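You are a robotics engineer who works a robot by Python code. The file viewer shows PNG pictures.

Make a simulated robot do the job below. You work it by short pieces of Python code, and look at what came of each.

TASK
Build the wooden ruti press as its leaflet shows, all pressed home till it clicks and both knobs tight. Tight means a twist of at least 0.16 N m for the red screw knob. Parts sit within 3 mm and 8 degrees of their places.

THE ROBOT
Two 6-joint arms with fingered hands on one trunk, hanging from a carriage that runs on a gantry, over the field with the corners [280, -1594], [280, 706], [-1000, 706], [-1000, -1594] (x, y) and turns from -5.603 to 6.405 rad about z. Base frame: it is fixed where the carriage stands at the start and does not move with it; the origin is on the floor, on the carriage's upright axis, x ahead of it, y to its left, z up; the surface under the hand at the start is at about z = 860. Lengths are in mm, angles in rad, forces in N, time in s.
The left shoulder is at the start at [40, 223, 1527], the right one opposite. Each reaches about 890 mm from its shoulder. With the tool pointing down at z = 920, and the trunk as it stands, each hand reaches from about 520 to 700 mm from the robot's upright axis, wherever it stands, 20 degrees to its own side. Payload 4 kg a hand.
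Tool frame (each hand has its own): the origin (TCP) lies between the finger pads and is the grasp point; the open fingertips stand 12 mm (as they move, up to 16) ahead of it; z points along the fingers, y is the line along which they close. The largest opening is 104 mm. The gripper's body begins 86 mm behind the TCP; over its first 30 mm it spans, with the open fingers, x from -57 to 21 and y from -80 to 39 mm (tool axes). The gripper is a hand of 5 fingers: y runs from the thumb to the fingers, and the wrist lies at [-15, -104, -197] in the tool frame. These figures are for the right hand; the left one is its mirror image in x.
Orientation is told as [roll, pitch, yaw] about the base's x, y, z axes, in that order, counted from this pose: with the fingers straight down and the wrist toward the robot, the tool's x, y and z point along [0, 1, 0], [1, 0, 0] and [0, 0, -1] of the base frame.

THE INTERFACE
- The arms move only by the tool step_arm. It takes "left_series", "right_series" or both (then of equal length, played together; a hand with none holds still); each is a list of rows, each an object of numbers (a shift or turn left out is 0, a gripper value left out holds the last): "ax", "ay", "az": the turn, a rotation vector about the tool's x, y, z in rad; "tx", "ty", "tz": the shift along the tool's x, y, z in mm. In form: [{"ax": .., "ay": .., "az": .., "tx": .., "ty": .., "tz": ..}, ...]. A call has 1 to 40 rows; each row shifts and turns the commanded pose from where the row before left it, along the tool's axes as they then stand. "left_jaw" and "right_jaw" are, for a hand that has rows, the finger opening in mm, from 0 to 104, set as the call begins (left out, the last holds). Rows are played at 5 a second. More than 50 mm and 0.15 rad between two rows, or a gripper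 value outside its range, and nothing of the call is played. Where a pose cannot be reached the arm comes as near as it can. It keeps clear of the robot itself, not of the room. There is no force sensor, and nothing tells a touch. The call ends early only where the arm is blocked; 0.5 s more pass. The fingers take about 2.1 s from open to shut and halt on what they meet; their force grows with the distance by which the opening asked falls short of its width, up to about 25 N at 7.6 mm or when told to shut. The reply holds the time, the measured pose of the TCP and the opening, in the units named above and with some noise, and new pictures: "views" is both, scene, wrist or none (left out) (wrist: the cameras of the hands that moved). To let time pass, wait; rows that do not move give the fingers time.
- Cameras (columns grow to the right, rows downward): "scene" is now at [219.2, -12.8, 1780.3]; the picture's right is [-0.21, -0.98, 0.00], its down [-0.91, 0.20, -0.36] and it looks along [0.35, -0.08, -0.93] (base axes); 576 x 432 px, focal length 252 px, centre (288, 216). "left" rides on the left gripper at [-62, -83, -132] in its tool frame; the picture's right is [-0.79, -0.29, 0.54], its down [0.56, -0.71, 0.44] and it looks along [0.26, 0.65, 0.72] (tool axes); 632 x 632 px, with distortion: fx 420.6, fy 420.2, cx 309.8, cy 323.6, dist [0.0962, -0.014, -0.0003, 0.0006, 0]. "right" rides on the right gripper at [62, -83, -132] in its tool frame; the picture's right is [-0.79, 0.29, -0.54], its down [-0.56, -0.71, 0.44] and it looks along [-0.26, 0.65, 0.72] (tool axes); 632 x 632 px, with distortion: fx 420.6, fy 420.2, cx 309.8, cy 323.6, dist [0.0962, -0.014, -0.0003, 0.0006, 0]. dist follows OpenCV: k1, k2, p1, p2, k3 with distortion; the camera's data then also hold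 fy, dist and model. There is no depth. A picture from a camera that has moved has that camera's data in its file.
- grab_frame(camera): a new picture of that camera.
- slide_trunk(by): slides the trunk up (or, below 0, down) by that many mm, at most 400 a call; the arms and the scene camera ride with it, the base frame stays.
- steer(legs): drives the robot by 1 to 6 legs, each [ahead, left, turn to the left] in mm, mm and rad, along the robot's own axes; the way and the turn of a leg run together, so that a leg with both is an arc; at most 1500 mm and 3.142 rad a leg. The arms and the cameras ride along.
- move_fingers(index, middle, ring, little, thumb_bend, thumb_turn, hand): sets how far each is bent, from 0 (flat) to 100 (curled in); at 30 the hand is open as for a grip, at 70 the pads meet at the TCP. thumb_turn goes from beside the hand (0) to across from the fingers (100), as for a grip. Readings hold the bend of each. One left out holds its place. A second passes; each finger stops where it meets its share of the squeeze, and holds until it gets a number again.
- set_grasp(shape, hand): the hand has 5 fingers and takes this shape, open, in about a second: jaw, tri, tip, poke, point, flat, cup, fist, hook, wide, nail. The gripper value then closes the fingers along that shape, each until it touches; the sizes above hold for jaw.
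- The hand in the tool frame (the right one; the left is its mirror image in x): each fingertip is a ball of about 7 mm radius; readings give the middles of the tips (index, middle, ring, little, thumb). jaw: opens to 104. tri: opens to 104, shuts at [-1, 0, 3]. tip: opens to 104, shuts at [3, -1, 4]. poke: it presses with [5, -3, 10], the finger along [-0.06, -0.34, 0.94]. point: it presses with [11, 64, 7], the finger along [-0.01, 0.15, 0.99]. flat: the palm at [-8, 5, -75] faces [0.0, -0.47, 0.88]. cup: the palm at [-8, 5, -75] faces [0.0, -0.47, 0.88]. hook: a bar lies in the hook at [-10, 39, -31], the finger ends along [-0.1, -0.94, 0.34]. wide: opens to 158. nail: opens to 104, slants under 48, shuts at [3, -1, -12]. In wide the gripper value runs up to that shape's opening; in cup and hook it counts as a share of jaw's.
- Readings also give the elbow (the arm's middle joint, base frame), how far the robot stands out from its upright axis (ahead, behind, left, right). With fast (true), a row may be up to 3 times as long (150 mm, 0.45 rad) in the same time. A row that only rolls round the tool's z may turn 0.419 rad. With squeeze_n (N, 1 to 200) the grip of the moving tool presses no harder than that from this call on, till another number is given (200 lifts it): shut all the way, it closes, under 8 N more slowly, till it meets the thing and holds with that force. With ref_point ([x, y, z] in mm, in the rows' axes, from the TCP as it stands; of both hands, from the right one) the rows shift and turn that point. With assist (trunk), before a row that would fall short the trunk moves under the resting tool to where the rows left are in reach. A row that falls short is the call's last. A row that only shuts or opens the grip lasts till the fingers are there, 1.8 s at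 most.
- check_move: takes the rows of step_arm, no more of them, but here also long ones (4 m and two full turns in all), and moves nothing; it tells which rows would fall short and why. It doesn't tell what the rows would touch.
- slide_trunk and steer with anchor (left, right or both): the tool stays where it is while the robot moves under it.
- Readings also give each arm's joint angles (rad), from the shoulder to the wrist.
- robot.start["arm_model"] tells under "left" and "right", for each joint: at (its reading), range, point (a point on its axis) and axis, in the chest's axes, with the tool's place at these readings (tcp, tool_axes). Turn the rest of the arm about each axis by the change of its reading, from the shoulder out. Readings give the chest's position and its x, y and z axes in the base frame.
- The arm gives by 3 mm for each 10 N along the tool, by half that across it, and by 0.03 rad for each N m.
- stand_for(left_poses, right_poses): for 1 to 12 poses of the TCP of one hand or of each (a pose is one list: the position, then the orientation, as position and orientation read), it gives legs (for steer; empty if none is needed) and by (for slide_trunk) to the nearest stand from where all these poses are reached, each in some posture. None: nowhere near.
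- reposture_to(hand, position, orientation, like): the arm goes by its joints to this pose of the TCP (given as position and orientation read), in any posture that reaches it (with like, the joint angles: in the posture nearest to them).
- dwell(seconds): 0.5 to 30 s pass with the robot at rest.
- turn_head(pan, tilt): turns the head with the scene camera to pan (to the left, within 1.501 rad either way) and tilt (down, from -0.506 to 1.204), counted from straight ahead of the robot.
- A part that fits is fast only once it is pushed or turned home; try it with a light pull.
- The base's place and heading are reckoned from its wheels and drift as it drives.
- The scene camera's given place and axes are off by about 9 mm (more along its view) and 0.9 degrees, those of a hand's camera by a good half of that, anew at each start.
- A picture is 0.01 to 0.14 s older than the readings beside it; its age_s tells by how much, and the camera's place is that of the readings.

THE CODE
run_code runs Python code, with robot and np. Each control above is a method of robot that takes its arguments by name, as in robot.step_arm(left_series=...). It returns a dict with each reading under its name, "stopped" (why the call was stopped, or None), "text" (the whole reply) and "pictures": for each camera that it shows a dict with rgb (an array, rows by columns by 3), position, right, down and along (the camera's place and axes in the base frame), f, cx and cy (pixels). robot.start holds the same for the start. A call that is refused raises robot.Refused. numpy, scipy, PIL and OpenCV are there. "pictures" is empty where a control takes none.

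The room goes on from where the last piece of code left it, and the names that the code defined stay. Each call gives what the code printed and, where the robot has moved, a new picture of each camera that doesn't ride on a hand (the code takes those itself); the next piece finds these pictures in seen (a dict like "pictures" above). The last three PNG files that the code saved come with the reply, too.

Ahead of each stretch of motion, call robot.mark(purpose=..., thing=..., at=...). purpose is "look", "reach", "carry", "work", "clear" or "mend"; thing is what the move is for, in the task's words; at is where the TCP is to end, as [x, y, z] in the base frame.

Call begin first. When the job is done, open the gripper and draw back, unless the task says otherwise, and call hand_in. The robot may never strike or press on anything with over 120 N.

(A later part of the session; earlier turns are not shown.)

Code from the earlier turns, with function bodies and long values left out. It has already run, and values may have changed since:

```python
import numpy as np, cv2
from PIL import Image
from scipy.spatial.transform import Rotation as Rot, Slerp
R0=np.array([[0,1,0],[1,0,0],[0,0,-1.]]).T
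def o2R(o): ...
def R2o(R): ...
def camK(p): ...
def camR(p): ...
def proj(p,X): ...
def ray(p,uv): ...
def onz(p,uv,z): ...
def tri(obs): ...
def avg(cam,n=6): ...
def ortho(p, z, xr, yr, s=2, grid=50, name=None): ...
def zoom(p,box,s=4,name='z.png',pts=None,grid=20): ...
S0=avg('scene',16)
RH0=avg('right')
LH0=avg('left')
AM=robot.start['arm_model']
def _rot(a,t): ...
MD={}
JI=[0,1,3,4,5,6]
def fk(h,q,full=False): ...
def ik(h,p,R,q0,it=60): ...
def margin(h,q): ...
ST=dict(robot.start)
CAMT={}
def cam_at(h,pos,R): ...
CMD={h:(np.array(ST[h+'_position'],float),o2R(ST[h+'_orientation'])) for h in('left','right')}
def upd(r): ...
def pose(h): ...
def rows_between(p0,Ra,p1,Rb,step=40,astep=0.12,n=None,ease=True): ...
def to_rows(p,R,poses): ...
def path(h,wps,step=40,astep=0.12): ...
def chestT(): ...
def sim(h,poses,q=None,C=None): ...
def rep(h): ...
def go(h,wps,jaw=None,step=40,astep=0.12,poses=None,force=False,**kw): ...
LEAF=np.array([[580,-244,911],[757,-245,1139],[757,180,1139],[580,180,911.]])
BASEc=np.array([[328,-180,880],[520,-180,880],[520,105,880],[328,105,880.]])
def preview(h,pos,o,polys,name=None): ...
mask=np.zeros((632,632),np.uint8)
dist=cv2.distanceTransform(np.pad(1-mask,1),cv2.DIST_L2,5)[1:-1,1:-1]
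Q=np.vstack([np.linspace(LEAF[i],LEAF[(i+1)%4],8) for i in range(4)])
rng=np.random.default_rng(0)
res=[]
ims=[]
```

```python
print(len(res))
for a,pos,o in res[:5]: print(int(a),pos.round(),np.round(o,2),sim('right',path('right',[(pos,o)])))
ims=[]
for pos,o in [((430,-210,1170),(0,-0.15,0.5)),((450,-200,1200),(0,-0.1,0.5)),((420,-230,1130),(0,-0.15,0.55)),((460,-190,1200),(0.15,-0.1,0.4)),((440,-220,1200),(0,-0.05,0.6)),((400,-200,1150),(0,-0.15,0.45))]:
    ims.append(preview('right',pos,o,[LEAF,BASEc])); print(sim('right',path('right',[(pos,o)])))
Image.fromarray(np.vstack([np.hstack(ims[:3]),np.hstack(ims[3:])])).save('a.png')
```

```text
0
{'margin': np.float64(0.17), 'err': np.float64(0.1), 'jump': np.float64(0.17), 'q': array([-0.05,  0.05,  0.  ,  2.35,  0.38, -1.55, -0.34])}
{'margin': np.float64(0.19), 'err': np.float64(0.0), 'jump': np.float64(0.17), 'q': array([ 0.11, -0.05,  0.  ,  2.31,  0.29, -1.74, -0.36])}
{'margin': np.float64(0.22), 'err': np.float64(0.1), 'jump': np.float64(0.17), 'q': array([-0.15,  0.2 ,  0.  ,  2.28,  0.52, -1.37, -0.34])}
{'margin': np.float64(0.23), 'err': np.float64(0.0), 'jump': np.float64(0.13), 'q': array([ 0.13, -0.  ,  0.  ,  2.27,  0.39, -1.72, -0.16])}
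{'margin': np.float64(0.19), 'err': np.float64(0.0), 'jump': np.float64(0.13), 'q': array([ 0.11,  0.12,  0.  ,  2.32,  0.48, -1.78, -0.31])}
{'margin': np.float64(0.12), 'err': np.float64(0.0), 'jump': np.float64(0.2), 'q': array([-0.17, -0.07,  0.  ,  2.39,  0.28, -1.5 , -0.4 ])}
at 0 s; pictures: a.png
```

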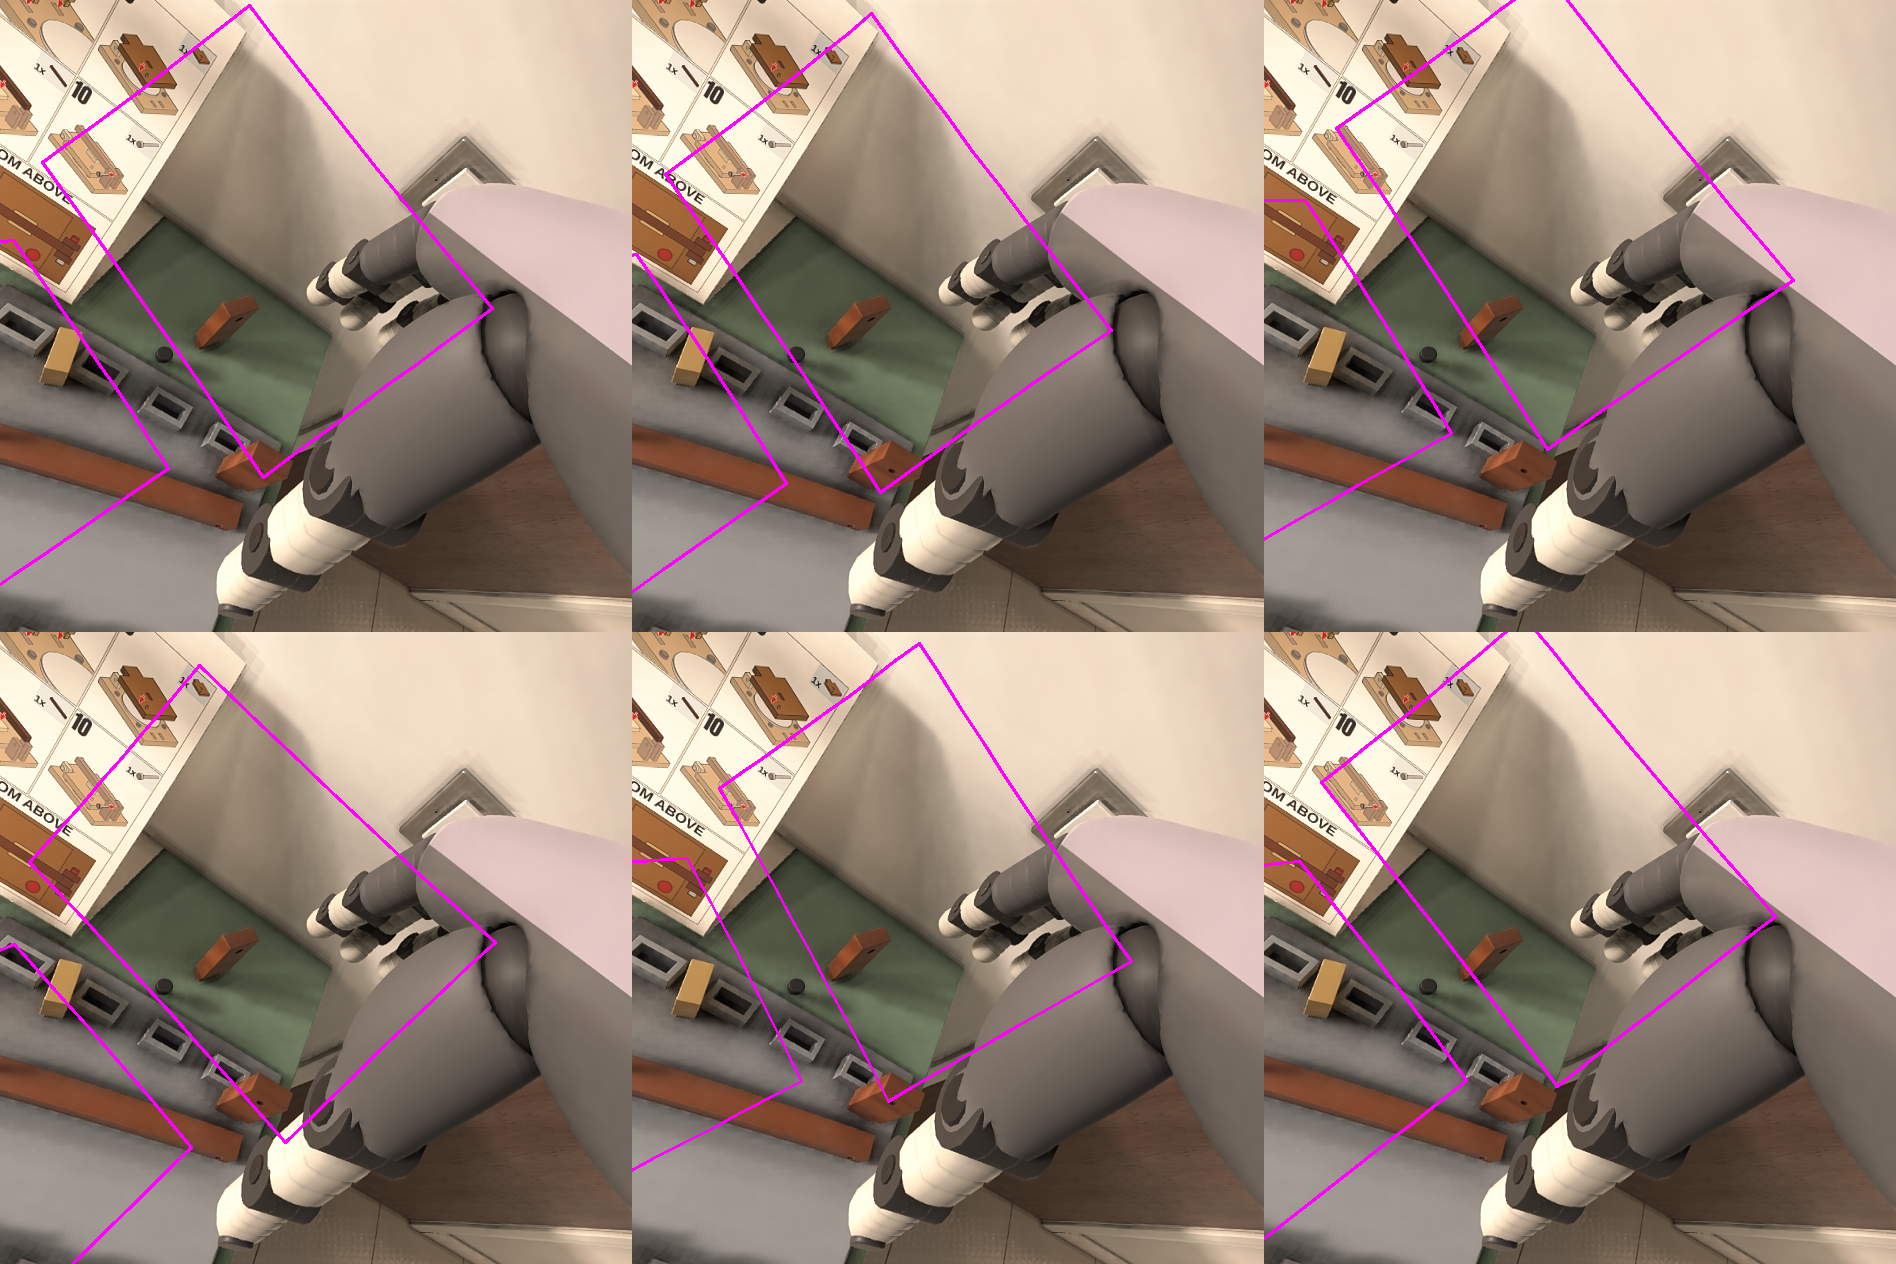

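```python
tgt=(425,-190,1115)
robot.mark(purpose='look',thing='leaflet',at=list(tgt))
go('right',[(tgt,(0,-0.12,0.5))])
R1=avg('right',8)
Image.fromarray(R1['rgb']).resize((1264,1264),Image.LANCZOS).save('a.png')
```

```text
right pos [ 426.4 -190.5 1114.8] ori [-0.007 -0.121  0.502] d [ 1.4 -0.5 -0.2] da [-0.006 -0.004  0.001] w 103.9 t 1.7 chest [0.9, 1.7, 1527.7]
at 2 s; pictures: scene, a.png
```

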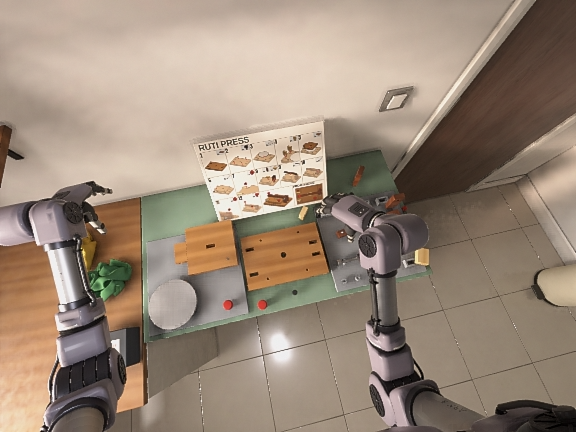

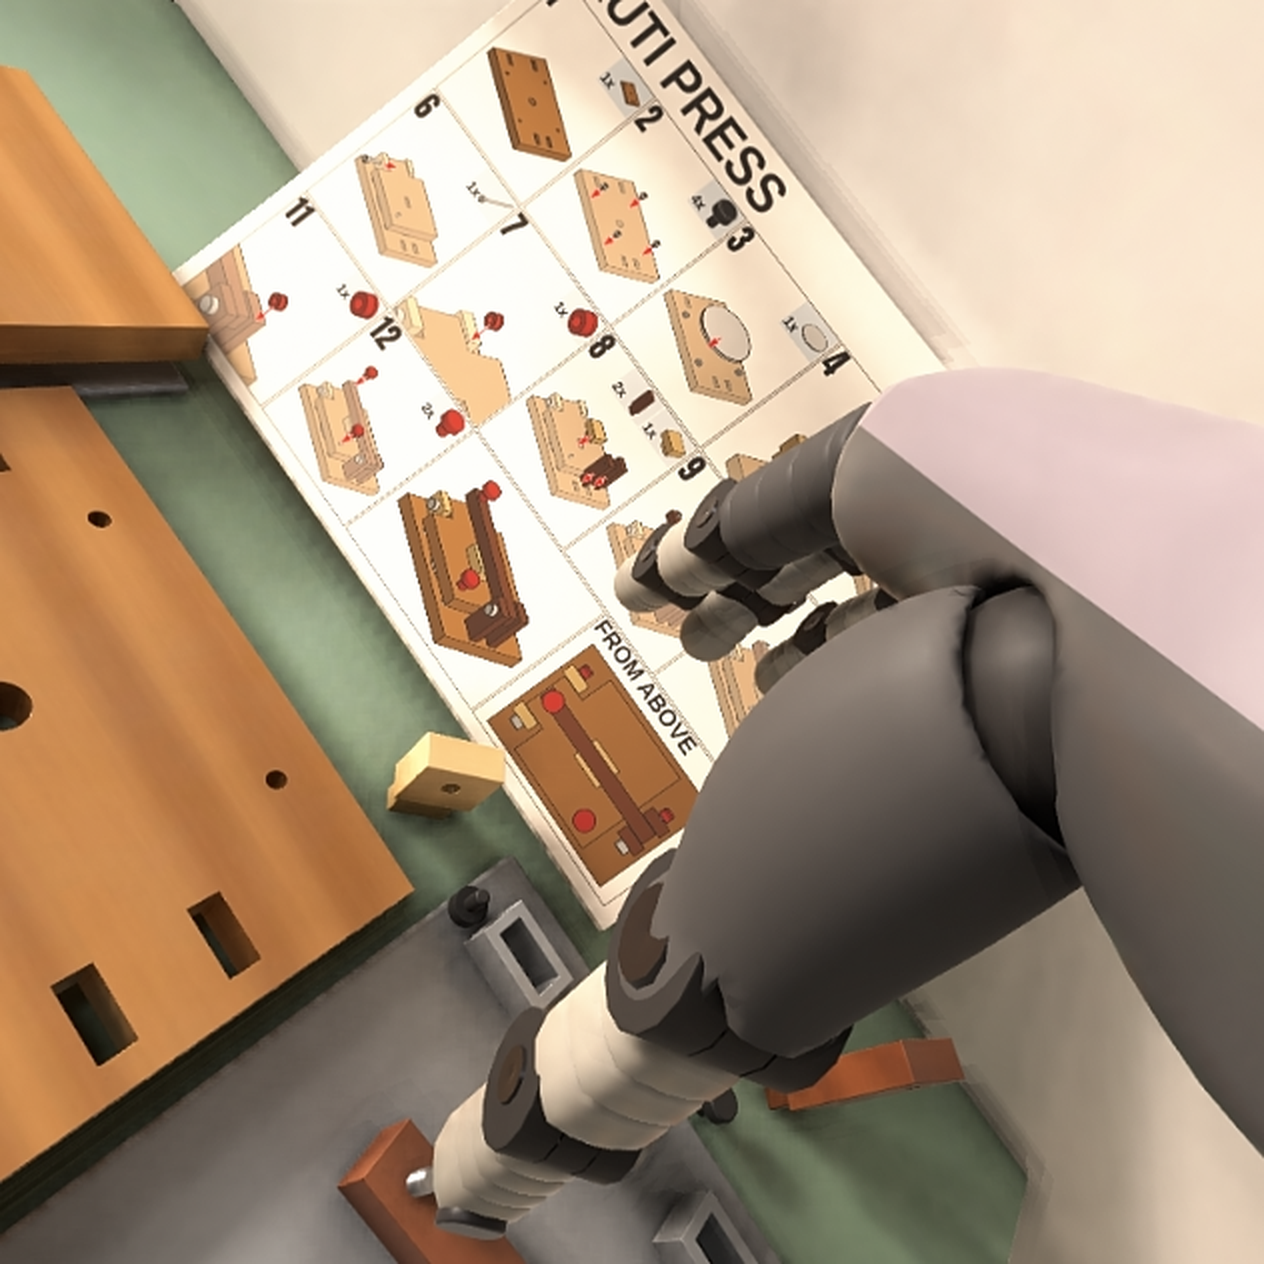

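```python
print(tri([(RH0,(71,303.5)),(R1,(303,464))]))
print(tri([(RH0,(33,254)),(R1,(292,410))]))
def plane_view(p,O,U,V,w,h,s=3):
    a,b=np.meshgrid(np.arange(0,w,1/s),np.arange(0,h,1/s))
    X=O+a.ravel()[:,None]*U+b.ravel()[:,None]*V
    uv=proj(p,X).astype(np.float32)
    return cv2.remap(p['rgb'],uv[:,0].reshape(a.shape),uv[:,1].reshape(a.shape),cv2.INTER_LANCZOS4)
B=np.array([605,-235,863.]); Tp=np.array([757,-235,1130.]); V=(B-Tp)/np.linalg.norm(B-Tp)
im=plane_view(R1,Tp+[0,440,0],np.array([0,-1.,0]),V,450,320,4); Image.fromarray(im).save('a.png')
im=plane_view(RH0,Tp+[0,220,0],np.array([0,-1.,0]),V,230,320,4); Image.fromarray(im).save('b.png')
zoom(R1,(180,400,330,510),8,'c.png')
```

```text
(array([ 591.40657212, -240.13147946,  887.86269332]), [array([-0.,  1.]), array([ 0.4, -1. ])])
(array([ 606.9083922 , -190.038269  ,  903.79960452]), [array([0.1, 2.1]), array([ 0.7, -1.8])])
at 2 s; pictures: a.png, b.png, c.png
```

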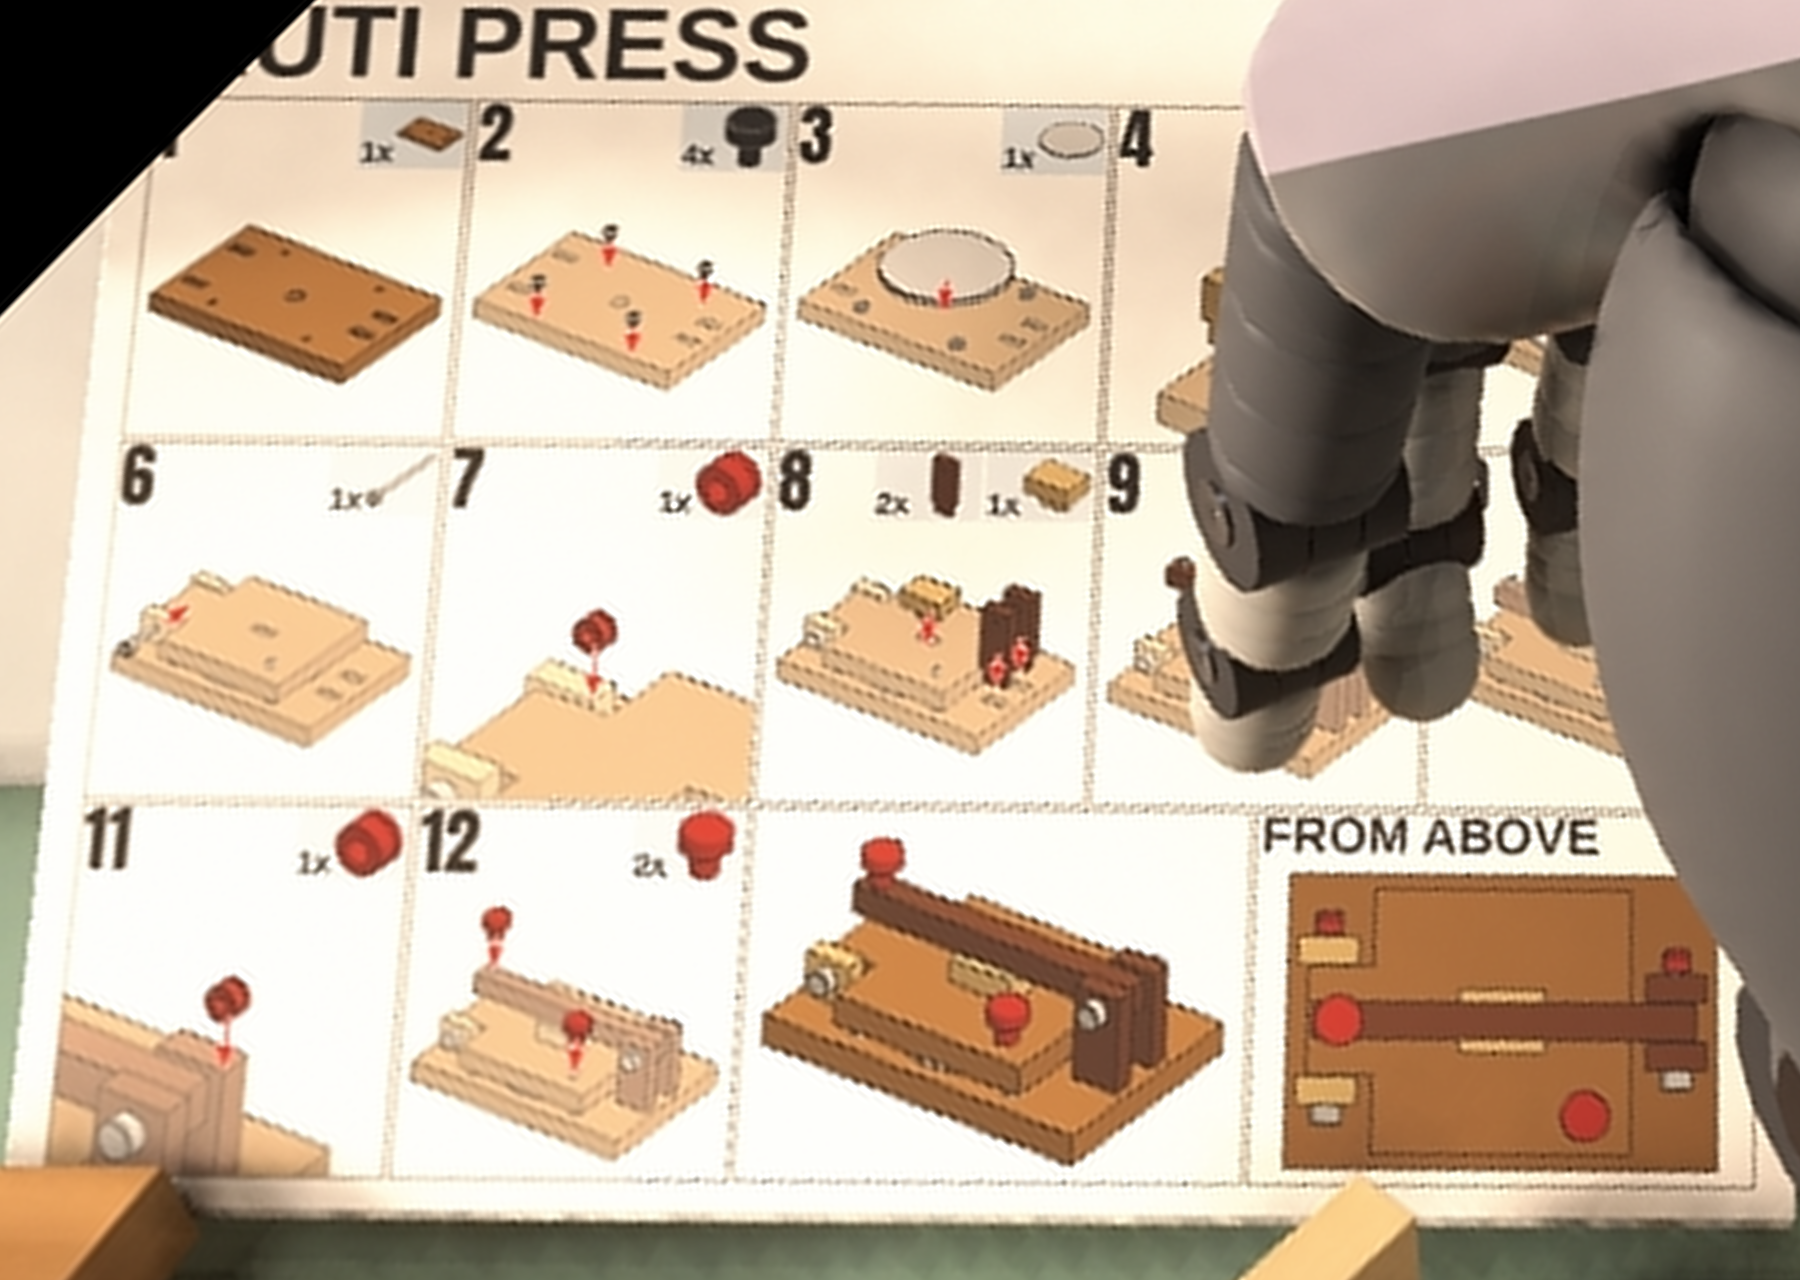

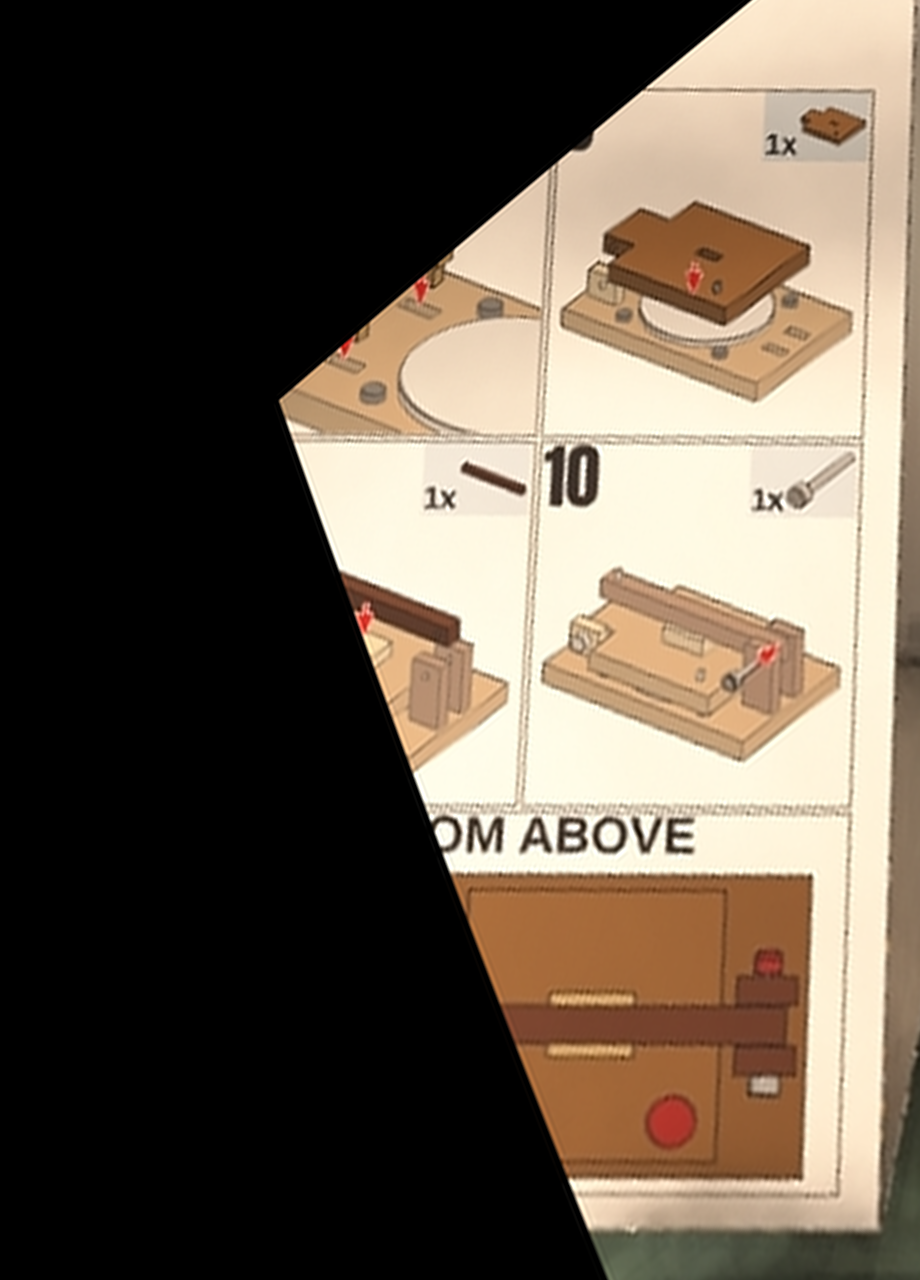

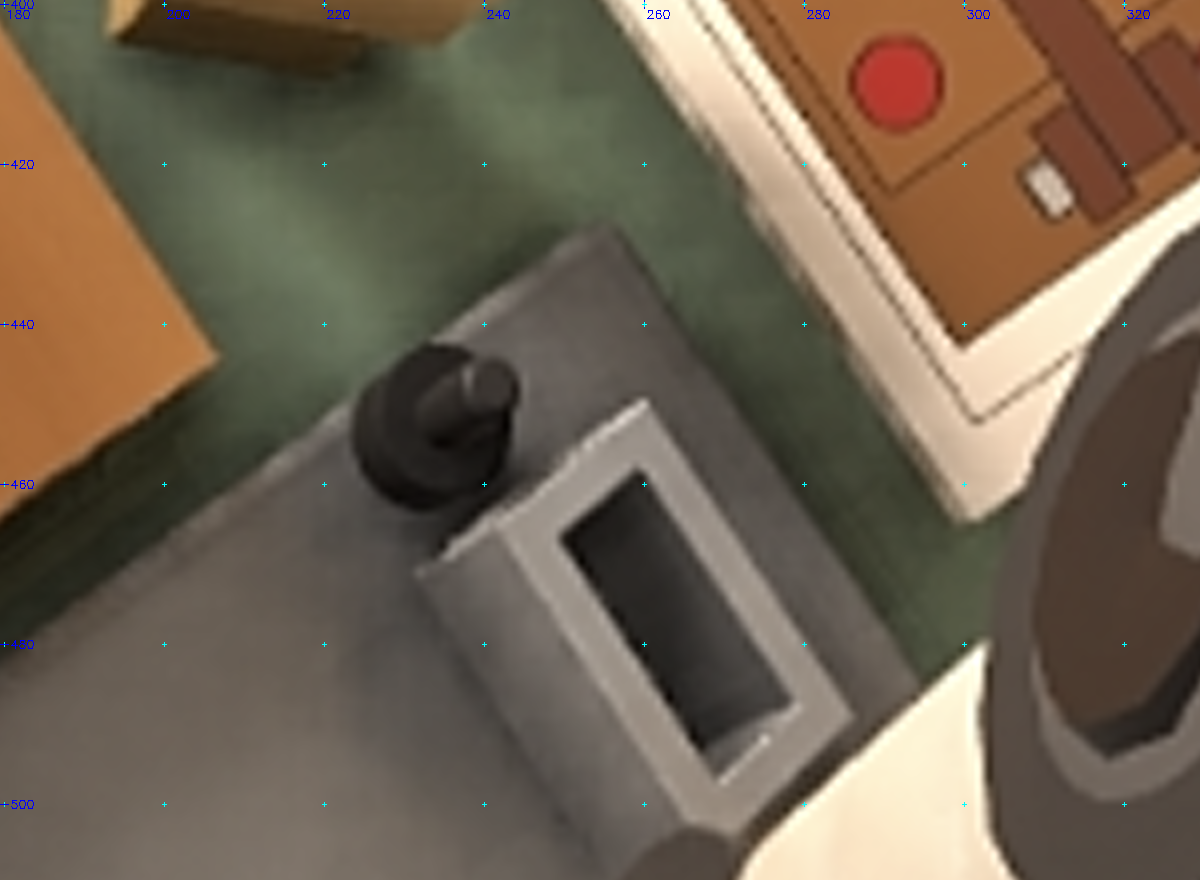

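```python
rs=[robot.grab_frame(camera='right') for i in range(12)]
print(rs[0].keys())
print(np.std([r['pictures']['right']['position'] for r in rs],0),np.std([r['pictures']['right']['along'] for r in rs],0))
print([r['pictures']['right']['position'] for r in rs[:4]])
S1=avg('scene',16)
zoom(S0,(300,150,445,300),9,'a.png',grid=10)
zoom(S1,(135,205,310,345),8,'b.png',grid=10)
```

```text
dict_keys(['stopped', 'text', 'taken', 'pictures'])
[5.68434189e-14 5.68434189e-14 2.27373675e-13] [0.00000000e+00 2.77555756e-17 0.00000000e+00]
[array([ 309.8, -183.9, 1234.2]), array([ 309.8, -183.9, 1234.2]), array([ 309.8, -183.9, 1234.2]), array([ 309.8, -183.9, 1234.2])]
at 2 s; pictures: a.png, b.png
```

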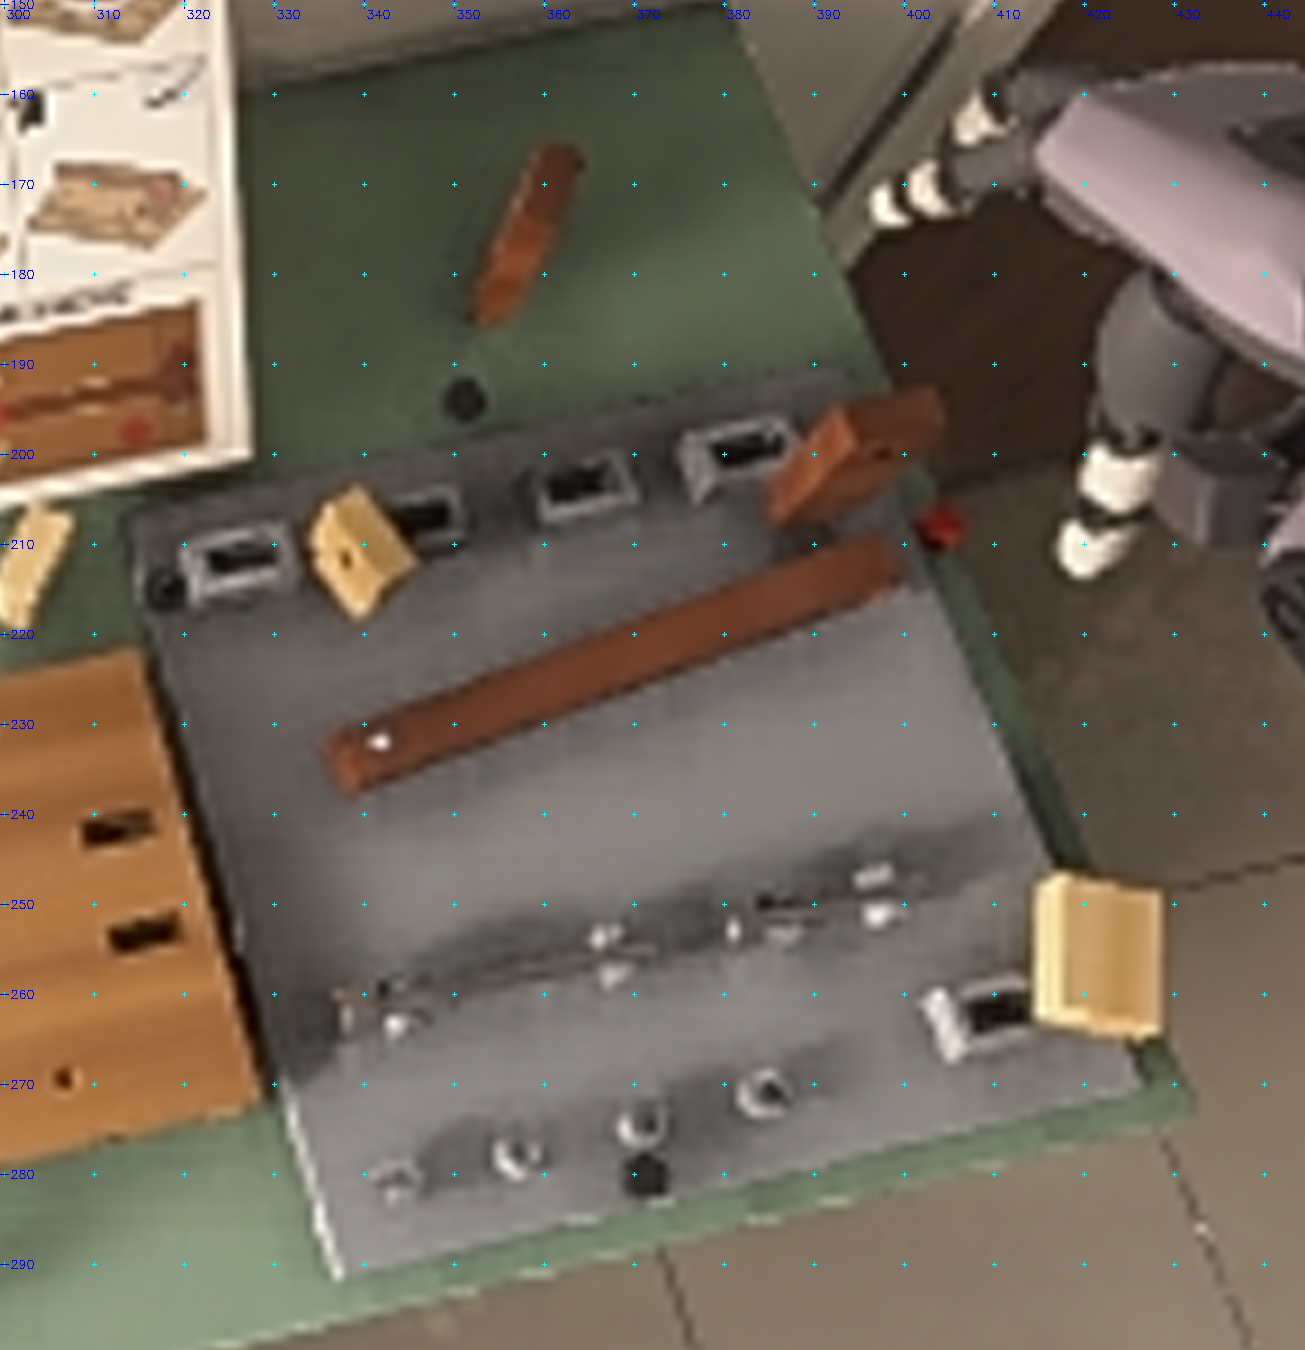

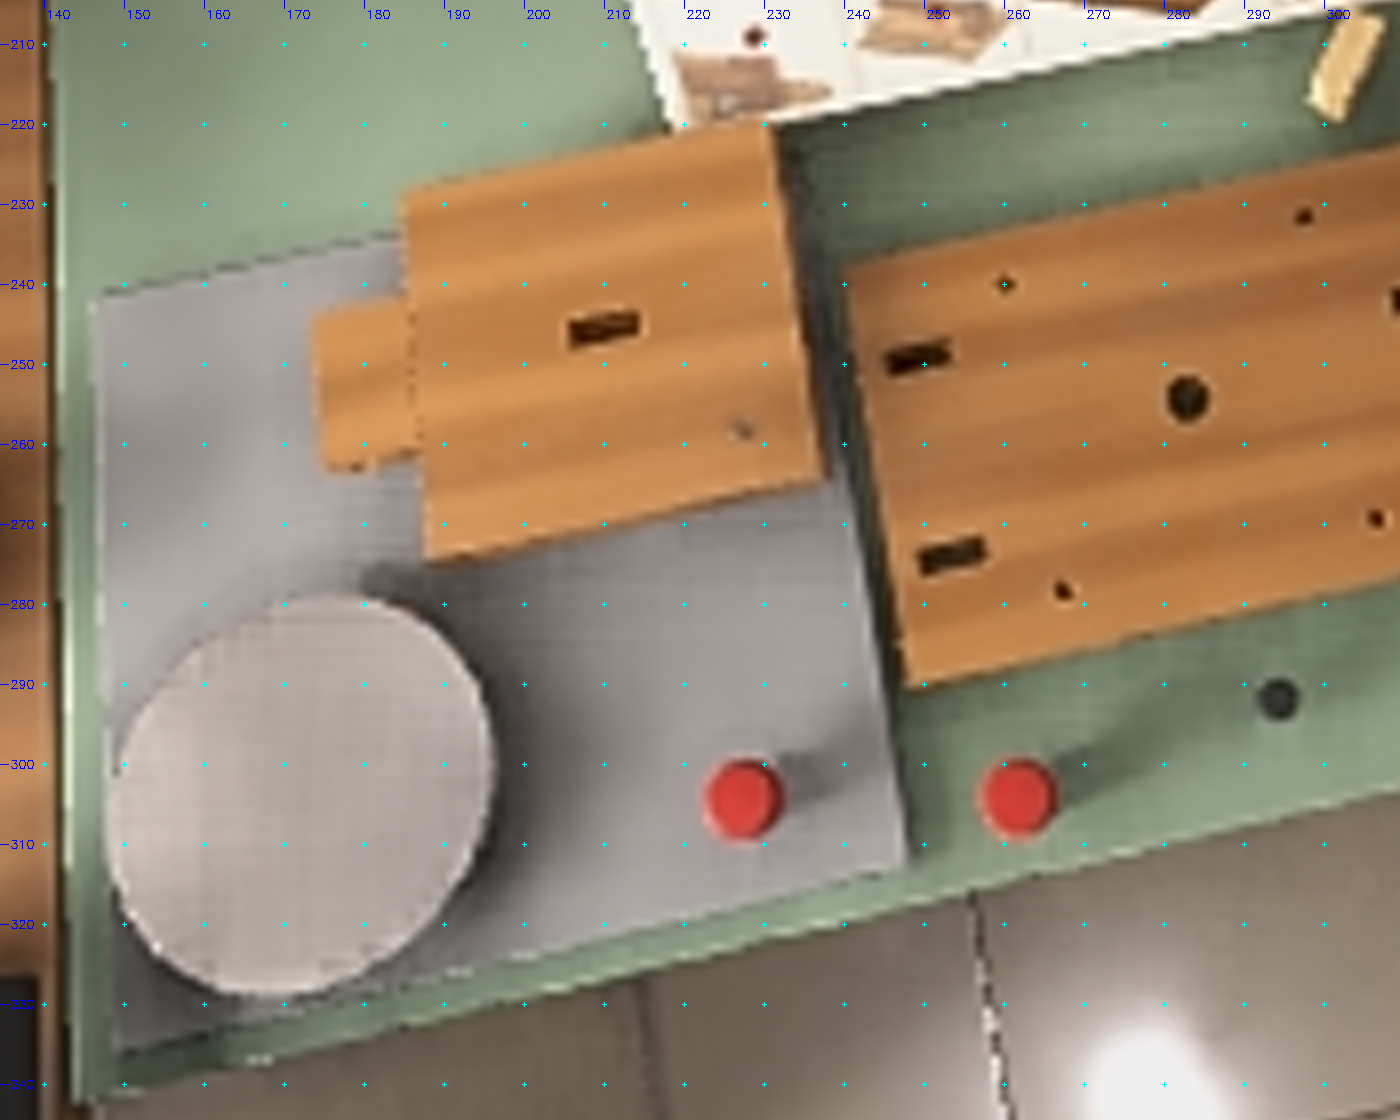

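```python
Rn=np.array([[-0.79,0.29,-0.54],[-0.56,-0.71,0.44],[-0.26,0.65,0.72]]).T
for p,c in((RH0,(np.array([447.1,-389.4,1189.8]),o2R([0,0,0]))),(R1,CMD['right'])):
    print(c[1].T@(p['position']-c[0]),(c[1].T@camR(p)).T.round(4))
def Rz(a): return _rot(np.array([0,0,1.]),a)
QN={'right':np.array([0.2,0.4,0,1.6,0.4,-1.0,0]),'left':np.array([0.2,0.4,0,1.6,0.4,-1.0,0])}
def reach(h,stand,p,o):
    x,y,hd,cz=stand; Rc=Rz(hd); R=o2R(o) if np.shape(o)==(3,) else o
    q,e,a=ik(h,Rc.T@(np.array(p)-[x,y,cz]),Rc.T@R,QN[h],40)
    return margin(h,q) if e<1 and a<.01 else -1
pts=dict(H1=(489,33),H2=(348,33),H3=(489,-107),H4=(348,-107),A=(285,-50),B=(268,-327),C=(545,-200),D=(612,-340),S1=(465,78),S2=(372,78),post=(670,-380),blk=(305,-500))
for stand in [(-50,100,0,1450),(-50,150,0.2,1450),(-50,100,0.4,1450),(-50,50,0.5,1450),(-100,0,0.6,1450),(-50,0,0.6,1450),(-100,100,0.5,1450),(0,250,0,1450),(-50,-100,0.8,1450)]:
    print(stand)
    for yaw in(0,0.6,1.57):
        print('   ',yaw,' '.join('%s %.2f'%(k,reach('right',stand,(*v,900),(0,0,yaw))) for k,v in pts.items()))
```

```text
[  60.7  -80.7 -132.2] [[-0.7883  0.2899 -0.5427]
 [-0.5593 -0.7053  0.4355]
 [-0.2566  0.6469  0.7182]]
[  60.58307567  -83.19732233 -130.09529776] [[-0.7856  0.2891 -0.5471]
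 [-0.5621 -0.703   0.4356]
 [-0.2587  0.6497  0.7148]]
(-50, 100, 0, 1450)
    0 H1 -1.00 H2 -1.00 H3 0.25 H4 0.18 A -1.00 B 0.57 C 0.46 D -1.00 S1 -1.00 S2 -1.00 post -1.00 blk 0.76
    0.6 H1 0.07 H2 -1.00 H3 0.40 H4 0.39 A 0.15 B 0.62 C 0.58 D -1.00 S1 -1.00 S2 -1.00 post -1.00 blk 1.04
    1.57 H1 0.22 H2 0.12 H3 0.44 H4 0.31 A 0.27 B 0.55 C -1.00 D -1.00 S1 0.12 S2 0.03 post -1.00 blk -1.00
(-50, 150, 0.2, 1450)
    0 H1 0.22 H2 0.04 H3 0.59 H4 0.55 A 0.27 B 0.12 C 0.80 D 0.51 S1 0.09 S2 -1.00 post -1.00 blk -1.00
    0.6 H1 0.38 H2 0.26 H3 0.77 H4 0.53 A 0.39 B -1.00 C 0.93 D -1.00 S1 0.25 S2 0.14 post -1.00 blk 0.62
    1.57 H1 0.47 H2 0.42 H3 0.47 H4 0.62 A 0.51 B 0.61 C -1.00 D -1.00 S1 0.41 S2 0.36 post -1.00 blk -1.00
(-50, 100, 0.4, 1450)
    0 H1 0.30 H2 0.05 H3 0.69 H4 0.50 A 0.21 B -1.00 C 0.95 D 1.03 S1 0.16 S2 -1.00 post -1.00 blk -1.00
    0.6 H1 0.47 H2 0.26 H3 0.76 H4 0.46 A 0.35 B -1.00 C 1.02 D 0.57 S1 0.32 S2 0.16 post -1.00 blk 0.23
    1.57 H1 0.57 H2 0.56 H3 0.66 H4 0.57 A 0.40 B 0.09 C 0.58 D -1.00 S1 0.53 S2 0.44 post -1.00 blk -1.00
(-50, 50, 0.5, 1450)
    0 H1 0.28 H2 -1.00 H3 0.66 H4 0.45 A 0.09 B -1.00 C 0.89 D 1.01 S1 0.14 S2 -1.00 post 0.75 blk -1.00
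    0.6 H1 0.44 H2 0.18 H3 0.71 H4 0.43 A 0.34 B -1.00 C 0.89 D 0.99 S1 0.29 S2 0.10 post -1.00 blk -1.00
    1.57 H1 0.63 H2 0.52 H3 0.77 H4 0.50 A 0.36 B -1.00 C 0.71 D -1.00 S1 0.52 S2 0.40 post -1.00 blk 0.47
(-100, 0, 0.6, 1450)
    0 H1 0.35 H2 0.08 H3 0.68 H4 0.46 A 0.13 B -1.00 C 0.95 D 1.08 S1 0.23 S2 0.05 post 0.55 blk -1.00
    0.6 H1 0.49 H2 0.24 H3 0.81 H4 0.49 A 0.35 B -1.00 C 0.97 D 0.90 S1 0.36 S2 0.18 post -1.00 blk -1.00
    1.57 H1 0.69 H2 0.55 H3 0.80 H4 0.57 A 0.43 B -1.00 C 0.73 D -1.00 S1 0.58 S2 0.46 post -1.00 blk 0.33
(-50, 0, 0.6, 1450)
    0 H1 0.27 H2 -1.00 H3 0.62 H4 0.35 A -1.00 B -1.00 C 0.83 D 0.83 S1 0.14 S2 -1.00 post 1.00 blk -1.00
    0.6 H1 0.42 H2 0.11 H3 0.67 H4 0.41 A 0.20 B -1.00 C 0.79 D 0.89 S1 0.27 S2 0.06 post 0.54 blk -1.00
    1.57 H1 0.66 H2 0.46 H3 0.85 H4 0.45 A 0.35 B -1.00 C 0.86 D -1.00 S1 0.52 S2 0.37 post -1.00 blk -1.00
(-100, 100, 0.5, 1450)
    0 H1 0.46 H2 0.24 H3 0.83 H4 0.55 A 0.39 B -1.00 C 1.01 D 0.78 S1 0.33 S2 0.17 post -1.00 blk -1.00
    0.6 H1 0.63 H2 0.46 H3 0.86 H4 0.50 A 0.41 B -1.00 C 1.05 D -1.00 S1 0.49 S2 0.35 post -1.00 blk 0.32
    1.57 H1 0.65 H2 0.63 H3 0.72 H4 0.67 A 0.47 B 0.09 C 0.42 D -1.00 S1 0.64 S2 0.63 post -1.00 blk -1.00
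(0, 250, 0, 1450)
    0 H1 0.25 H2 0.19 H3 0.64 H4 0.56 A 0.43 B 0.33 C 0.79 D -1.00 S1 0.11 S2 0.04 post -1.00 blk 0.47
    0.6 H1 0.42 H2 0.43 H3 0.79 H4 0.60 A 0.42 B 0.55 C 0.88 D -1.00 S1 0.29 S2 0.26 post -1.00 blk -1.00
    1.57 H1 0.36 H2 0.32 H3 0.36 H4 0.46 A 0.53 B 0.46 C -1.00 D -1.00 S1 0.34 S2 0.29 post -1.00 blk -1.00
(-50, -100, 0.8, 1450)
    0 H1 0.28 H2 -1.00 H3 0.56 H4 0.19 A -1.00 B -1.00 C 0.76 D 0.55 S1 0.17 S2 -1.00 post 0.71 blk -1.00
    0.6 H1 0.41 H2 0.05 H3 0.65 H4 0.40 A 0.01 B -1.00 C 0.65 D 0.49 S1 0.28 S2 0.05 post 0.77 blk -1.00
    1.57 H1 0.68 H2 0.39 H3 0.74 H4 0.40 A 0.36 B -1.00 C 0.83 D 0.89 S1 0.54 S2 0.35 post -1.00 blk -1.00
at 2 s; pictures: none, as the robot has not moved
```

```python
c=pose('right'); p=R1
print(c[1].T@(p['position']-c[0]),(c[1].T@camR(p)).T.round(4))
cc,Rc=chestT(); pf,Rf=fk('right',ST['right_joint angles']); pf=cc+Rc@pf; Rf=Rc@Rf
print(pf,R2o(Rf),Rf.T@(p['position']-pf),(Rf.T@camR(p)).T.round(4))
print(ST['robot x, y, heading'],ST['chest position'],ST['chest axes'],ST['right_fingertips'])
print(S0['position'],S1['position'],S0['along'],S1['along'])
r=robot.grab_frame(camera='left'); print(r['pictures']['left']['position'],LH0['position'], r['taken'])
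print(robot.check_move(right_series=[dict(tz=10)])['text'])
print([m for m in dir(robot) if not m.startswith('_')])
```

```text
[  60.97638425  -83.90203608 -130.91145445] [[-0.7898  0.2881 -0.5415]
 [-0.5578 -0.7046  0.4387]
 [-0.2551  0.6485  0.7172]]
[ 426.51150874 -189.5697499  1115.62220236] [-0.00642608 -0.12192931  0.50359438] [  60.45278582  -84.32519949 -130.18886032] [[-0.7899  0.2874 -0.5418]
 [-0.557  -0.7059  0.4376]
 [-0.2567  0.6474  0.7176]]
[-0.5, -0.6, 0.002] [0.9, 1.7, 1527.7] [[1.0, 0.0, -0.0001], [0.0, 1.0, -0.0003], [0.0001, 0.0003, 1.0]] [[11.5, 57.9, 3.1], [-9.6, 58.8, 3.3], [-30.3, 58.7, 0.4], [-54.7, 54.5, -18.7], [-0.3, -59.2, 1.8]]
[ 219.2  -12.8 1780.3] [ 219.2  -12.9 1780.3] [ 0.3542 -0.0766 -0.932 ] [ 0.3541 -0.0769 -0.932 ]
[ 509.5  363.7 1275.4] [ 509.5  364.  1275.6] 
every row is in reach
right fingertips at the last pose, as now bent (base frame): [[472.0, -152.0, 1109.0], [483.0, -170.0, 1108.0], [493.0, -189.0, 1112.0], [499.0, -213.0, 1129.0], [375.0, -218.0, 1096.0]]
['Refused', 'start']
at 2 s; pictures: scene
```

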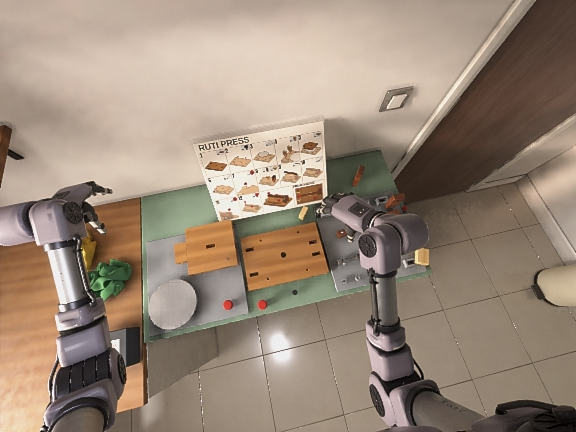

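```python
MT={'right':np.array([62.,-83,-132]),'left':np.array([-62.,-83,-132])}
RM={'right':R0.T@camR(RH0),'left':R0.T@camR(LH0)}
def tool_from_cam(h,p):
    R=camR(p)@RM[h].T; return p['position']-R@MT[h],R
def resync():
    for h in('left','right'): CMD[h]=pose(h)
def drive(x,y,hd,**kw):
    x0,y0,h0=ST['robot x, y, heading']; th=hd-h0
    d=Rz(-h0)[:2,:2]@np.array([x-x0,y-y0])
    M=np.eye(2) if abs(th)<1e-4 else np.array([[np.sin(th),-(1-np.cos(th))],[1-np.cos(th),np.sin(th)]])/th
    a,l=np.linalg.solve(M,d)
    r=upd(robot.steer(legs=[[float(a),float(l),float(th)]],**kw)); resync()
    print(r['stopped'],ST['robot x, y, heading'],ST['chest position']); return r
robot.mark(purpose='reach',thing='black bumper in front of the base board',at=[285,-50,880])
drive(-40,150,0.2)
r=upd(robot.slide_trunk(by=-70)); resync(); print(r['text'])
R2=avg('right',6); L2=avg('left',6); S2=avg('scene',10)
print(tool_from_cam('right',R2)[0],R2o(tool_from_cam('right',R2)[1]))
print(tool_from_cam('left',L2)[0],R2o(tool_from_cam('left',L2)[1]))
Image.fromarray(R2['rgb']).resize((1264,1264),Image.LANCZOS).save('a.png')
Image.fromarray(L2['rgb']).save('b.png')
```

```text
None [-37.4, 151.4, 0.196] [-38.9, 151.4, 1527.2]
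clock: 4.8
left_position: [456.4, 685.3, 1074.7]
left_orientation: [0.0, -0.001, 0.199]
left_gripper_width: 103.7
left_shape: jaw
left_bend: [30.0, 30.0, 30.0, 30.0, 30.0, 98.0]
left_fingertips: [[-11.3, 57.9, 3.4], [9.7, 59.3, 3.8], [31.4, 59.1, -0.4], [55.0, 55.8, -17.9], [0.5, -59.0, 2.5]]
left_joint angles: [0.407, 0.417, 0.0, 1.552, 0.419, -1.314, -0.009]
left_elbow: [78.3, 543.6, 1179.8]
right_position: [416.0, 49.2, 1046.5]
right_orientation: [-0.003, -0.122, 0.704]
right_gripper_width: 103.9
right_shape: jaw
right_bend: [30.0, 30.0, 30.0, 30.0, 30.0, 98.0]
right_fingertips: [[11.5, 57.9, 3.1], [-9.6, 58.8, 3.3], [-30.3, 58.7, 0.4], [-54.7, 54.5, -18.7], [-0.3, -59.2, 1.8]]
right_joint angles: [-0.108, -0.093, 0.0, 2.232, 0.276, -1.445, -0.482]
right_elbow: [35.5, -29.2, 1113.5]
trunk travel left (down, up): [-630.0, 170.0]
robot x, y, heading: [-39.5, 149.7, 0.199]
stands out: [669.0, 94.0, 487.0, 312.0]
chest position: [-39.2, 150.3, 1458.3]
chest axes: [[0.9798, 0.2001, 0.0001], [-0.2001, 0.9798, 0.0], [-0.0001, 0.0, 1.0]]
head pan, tilt: [-0.213, 1.201]
[ 416.55571912   49.36796584 1046.59448616] [-1.69435395e-06 -1.22125502e-01  6.99628492e-01]
[ 458.28521637  688.34148426 1075.1400387 ] [ 0.00027126 -0.00148278  0.20164644]
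at 5 s; pictures: scene, a.png, b.png
```

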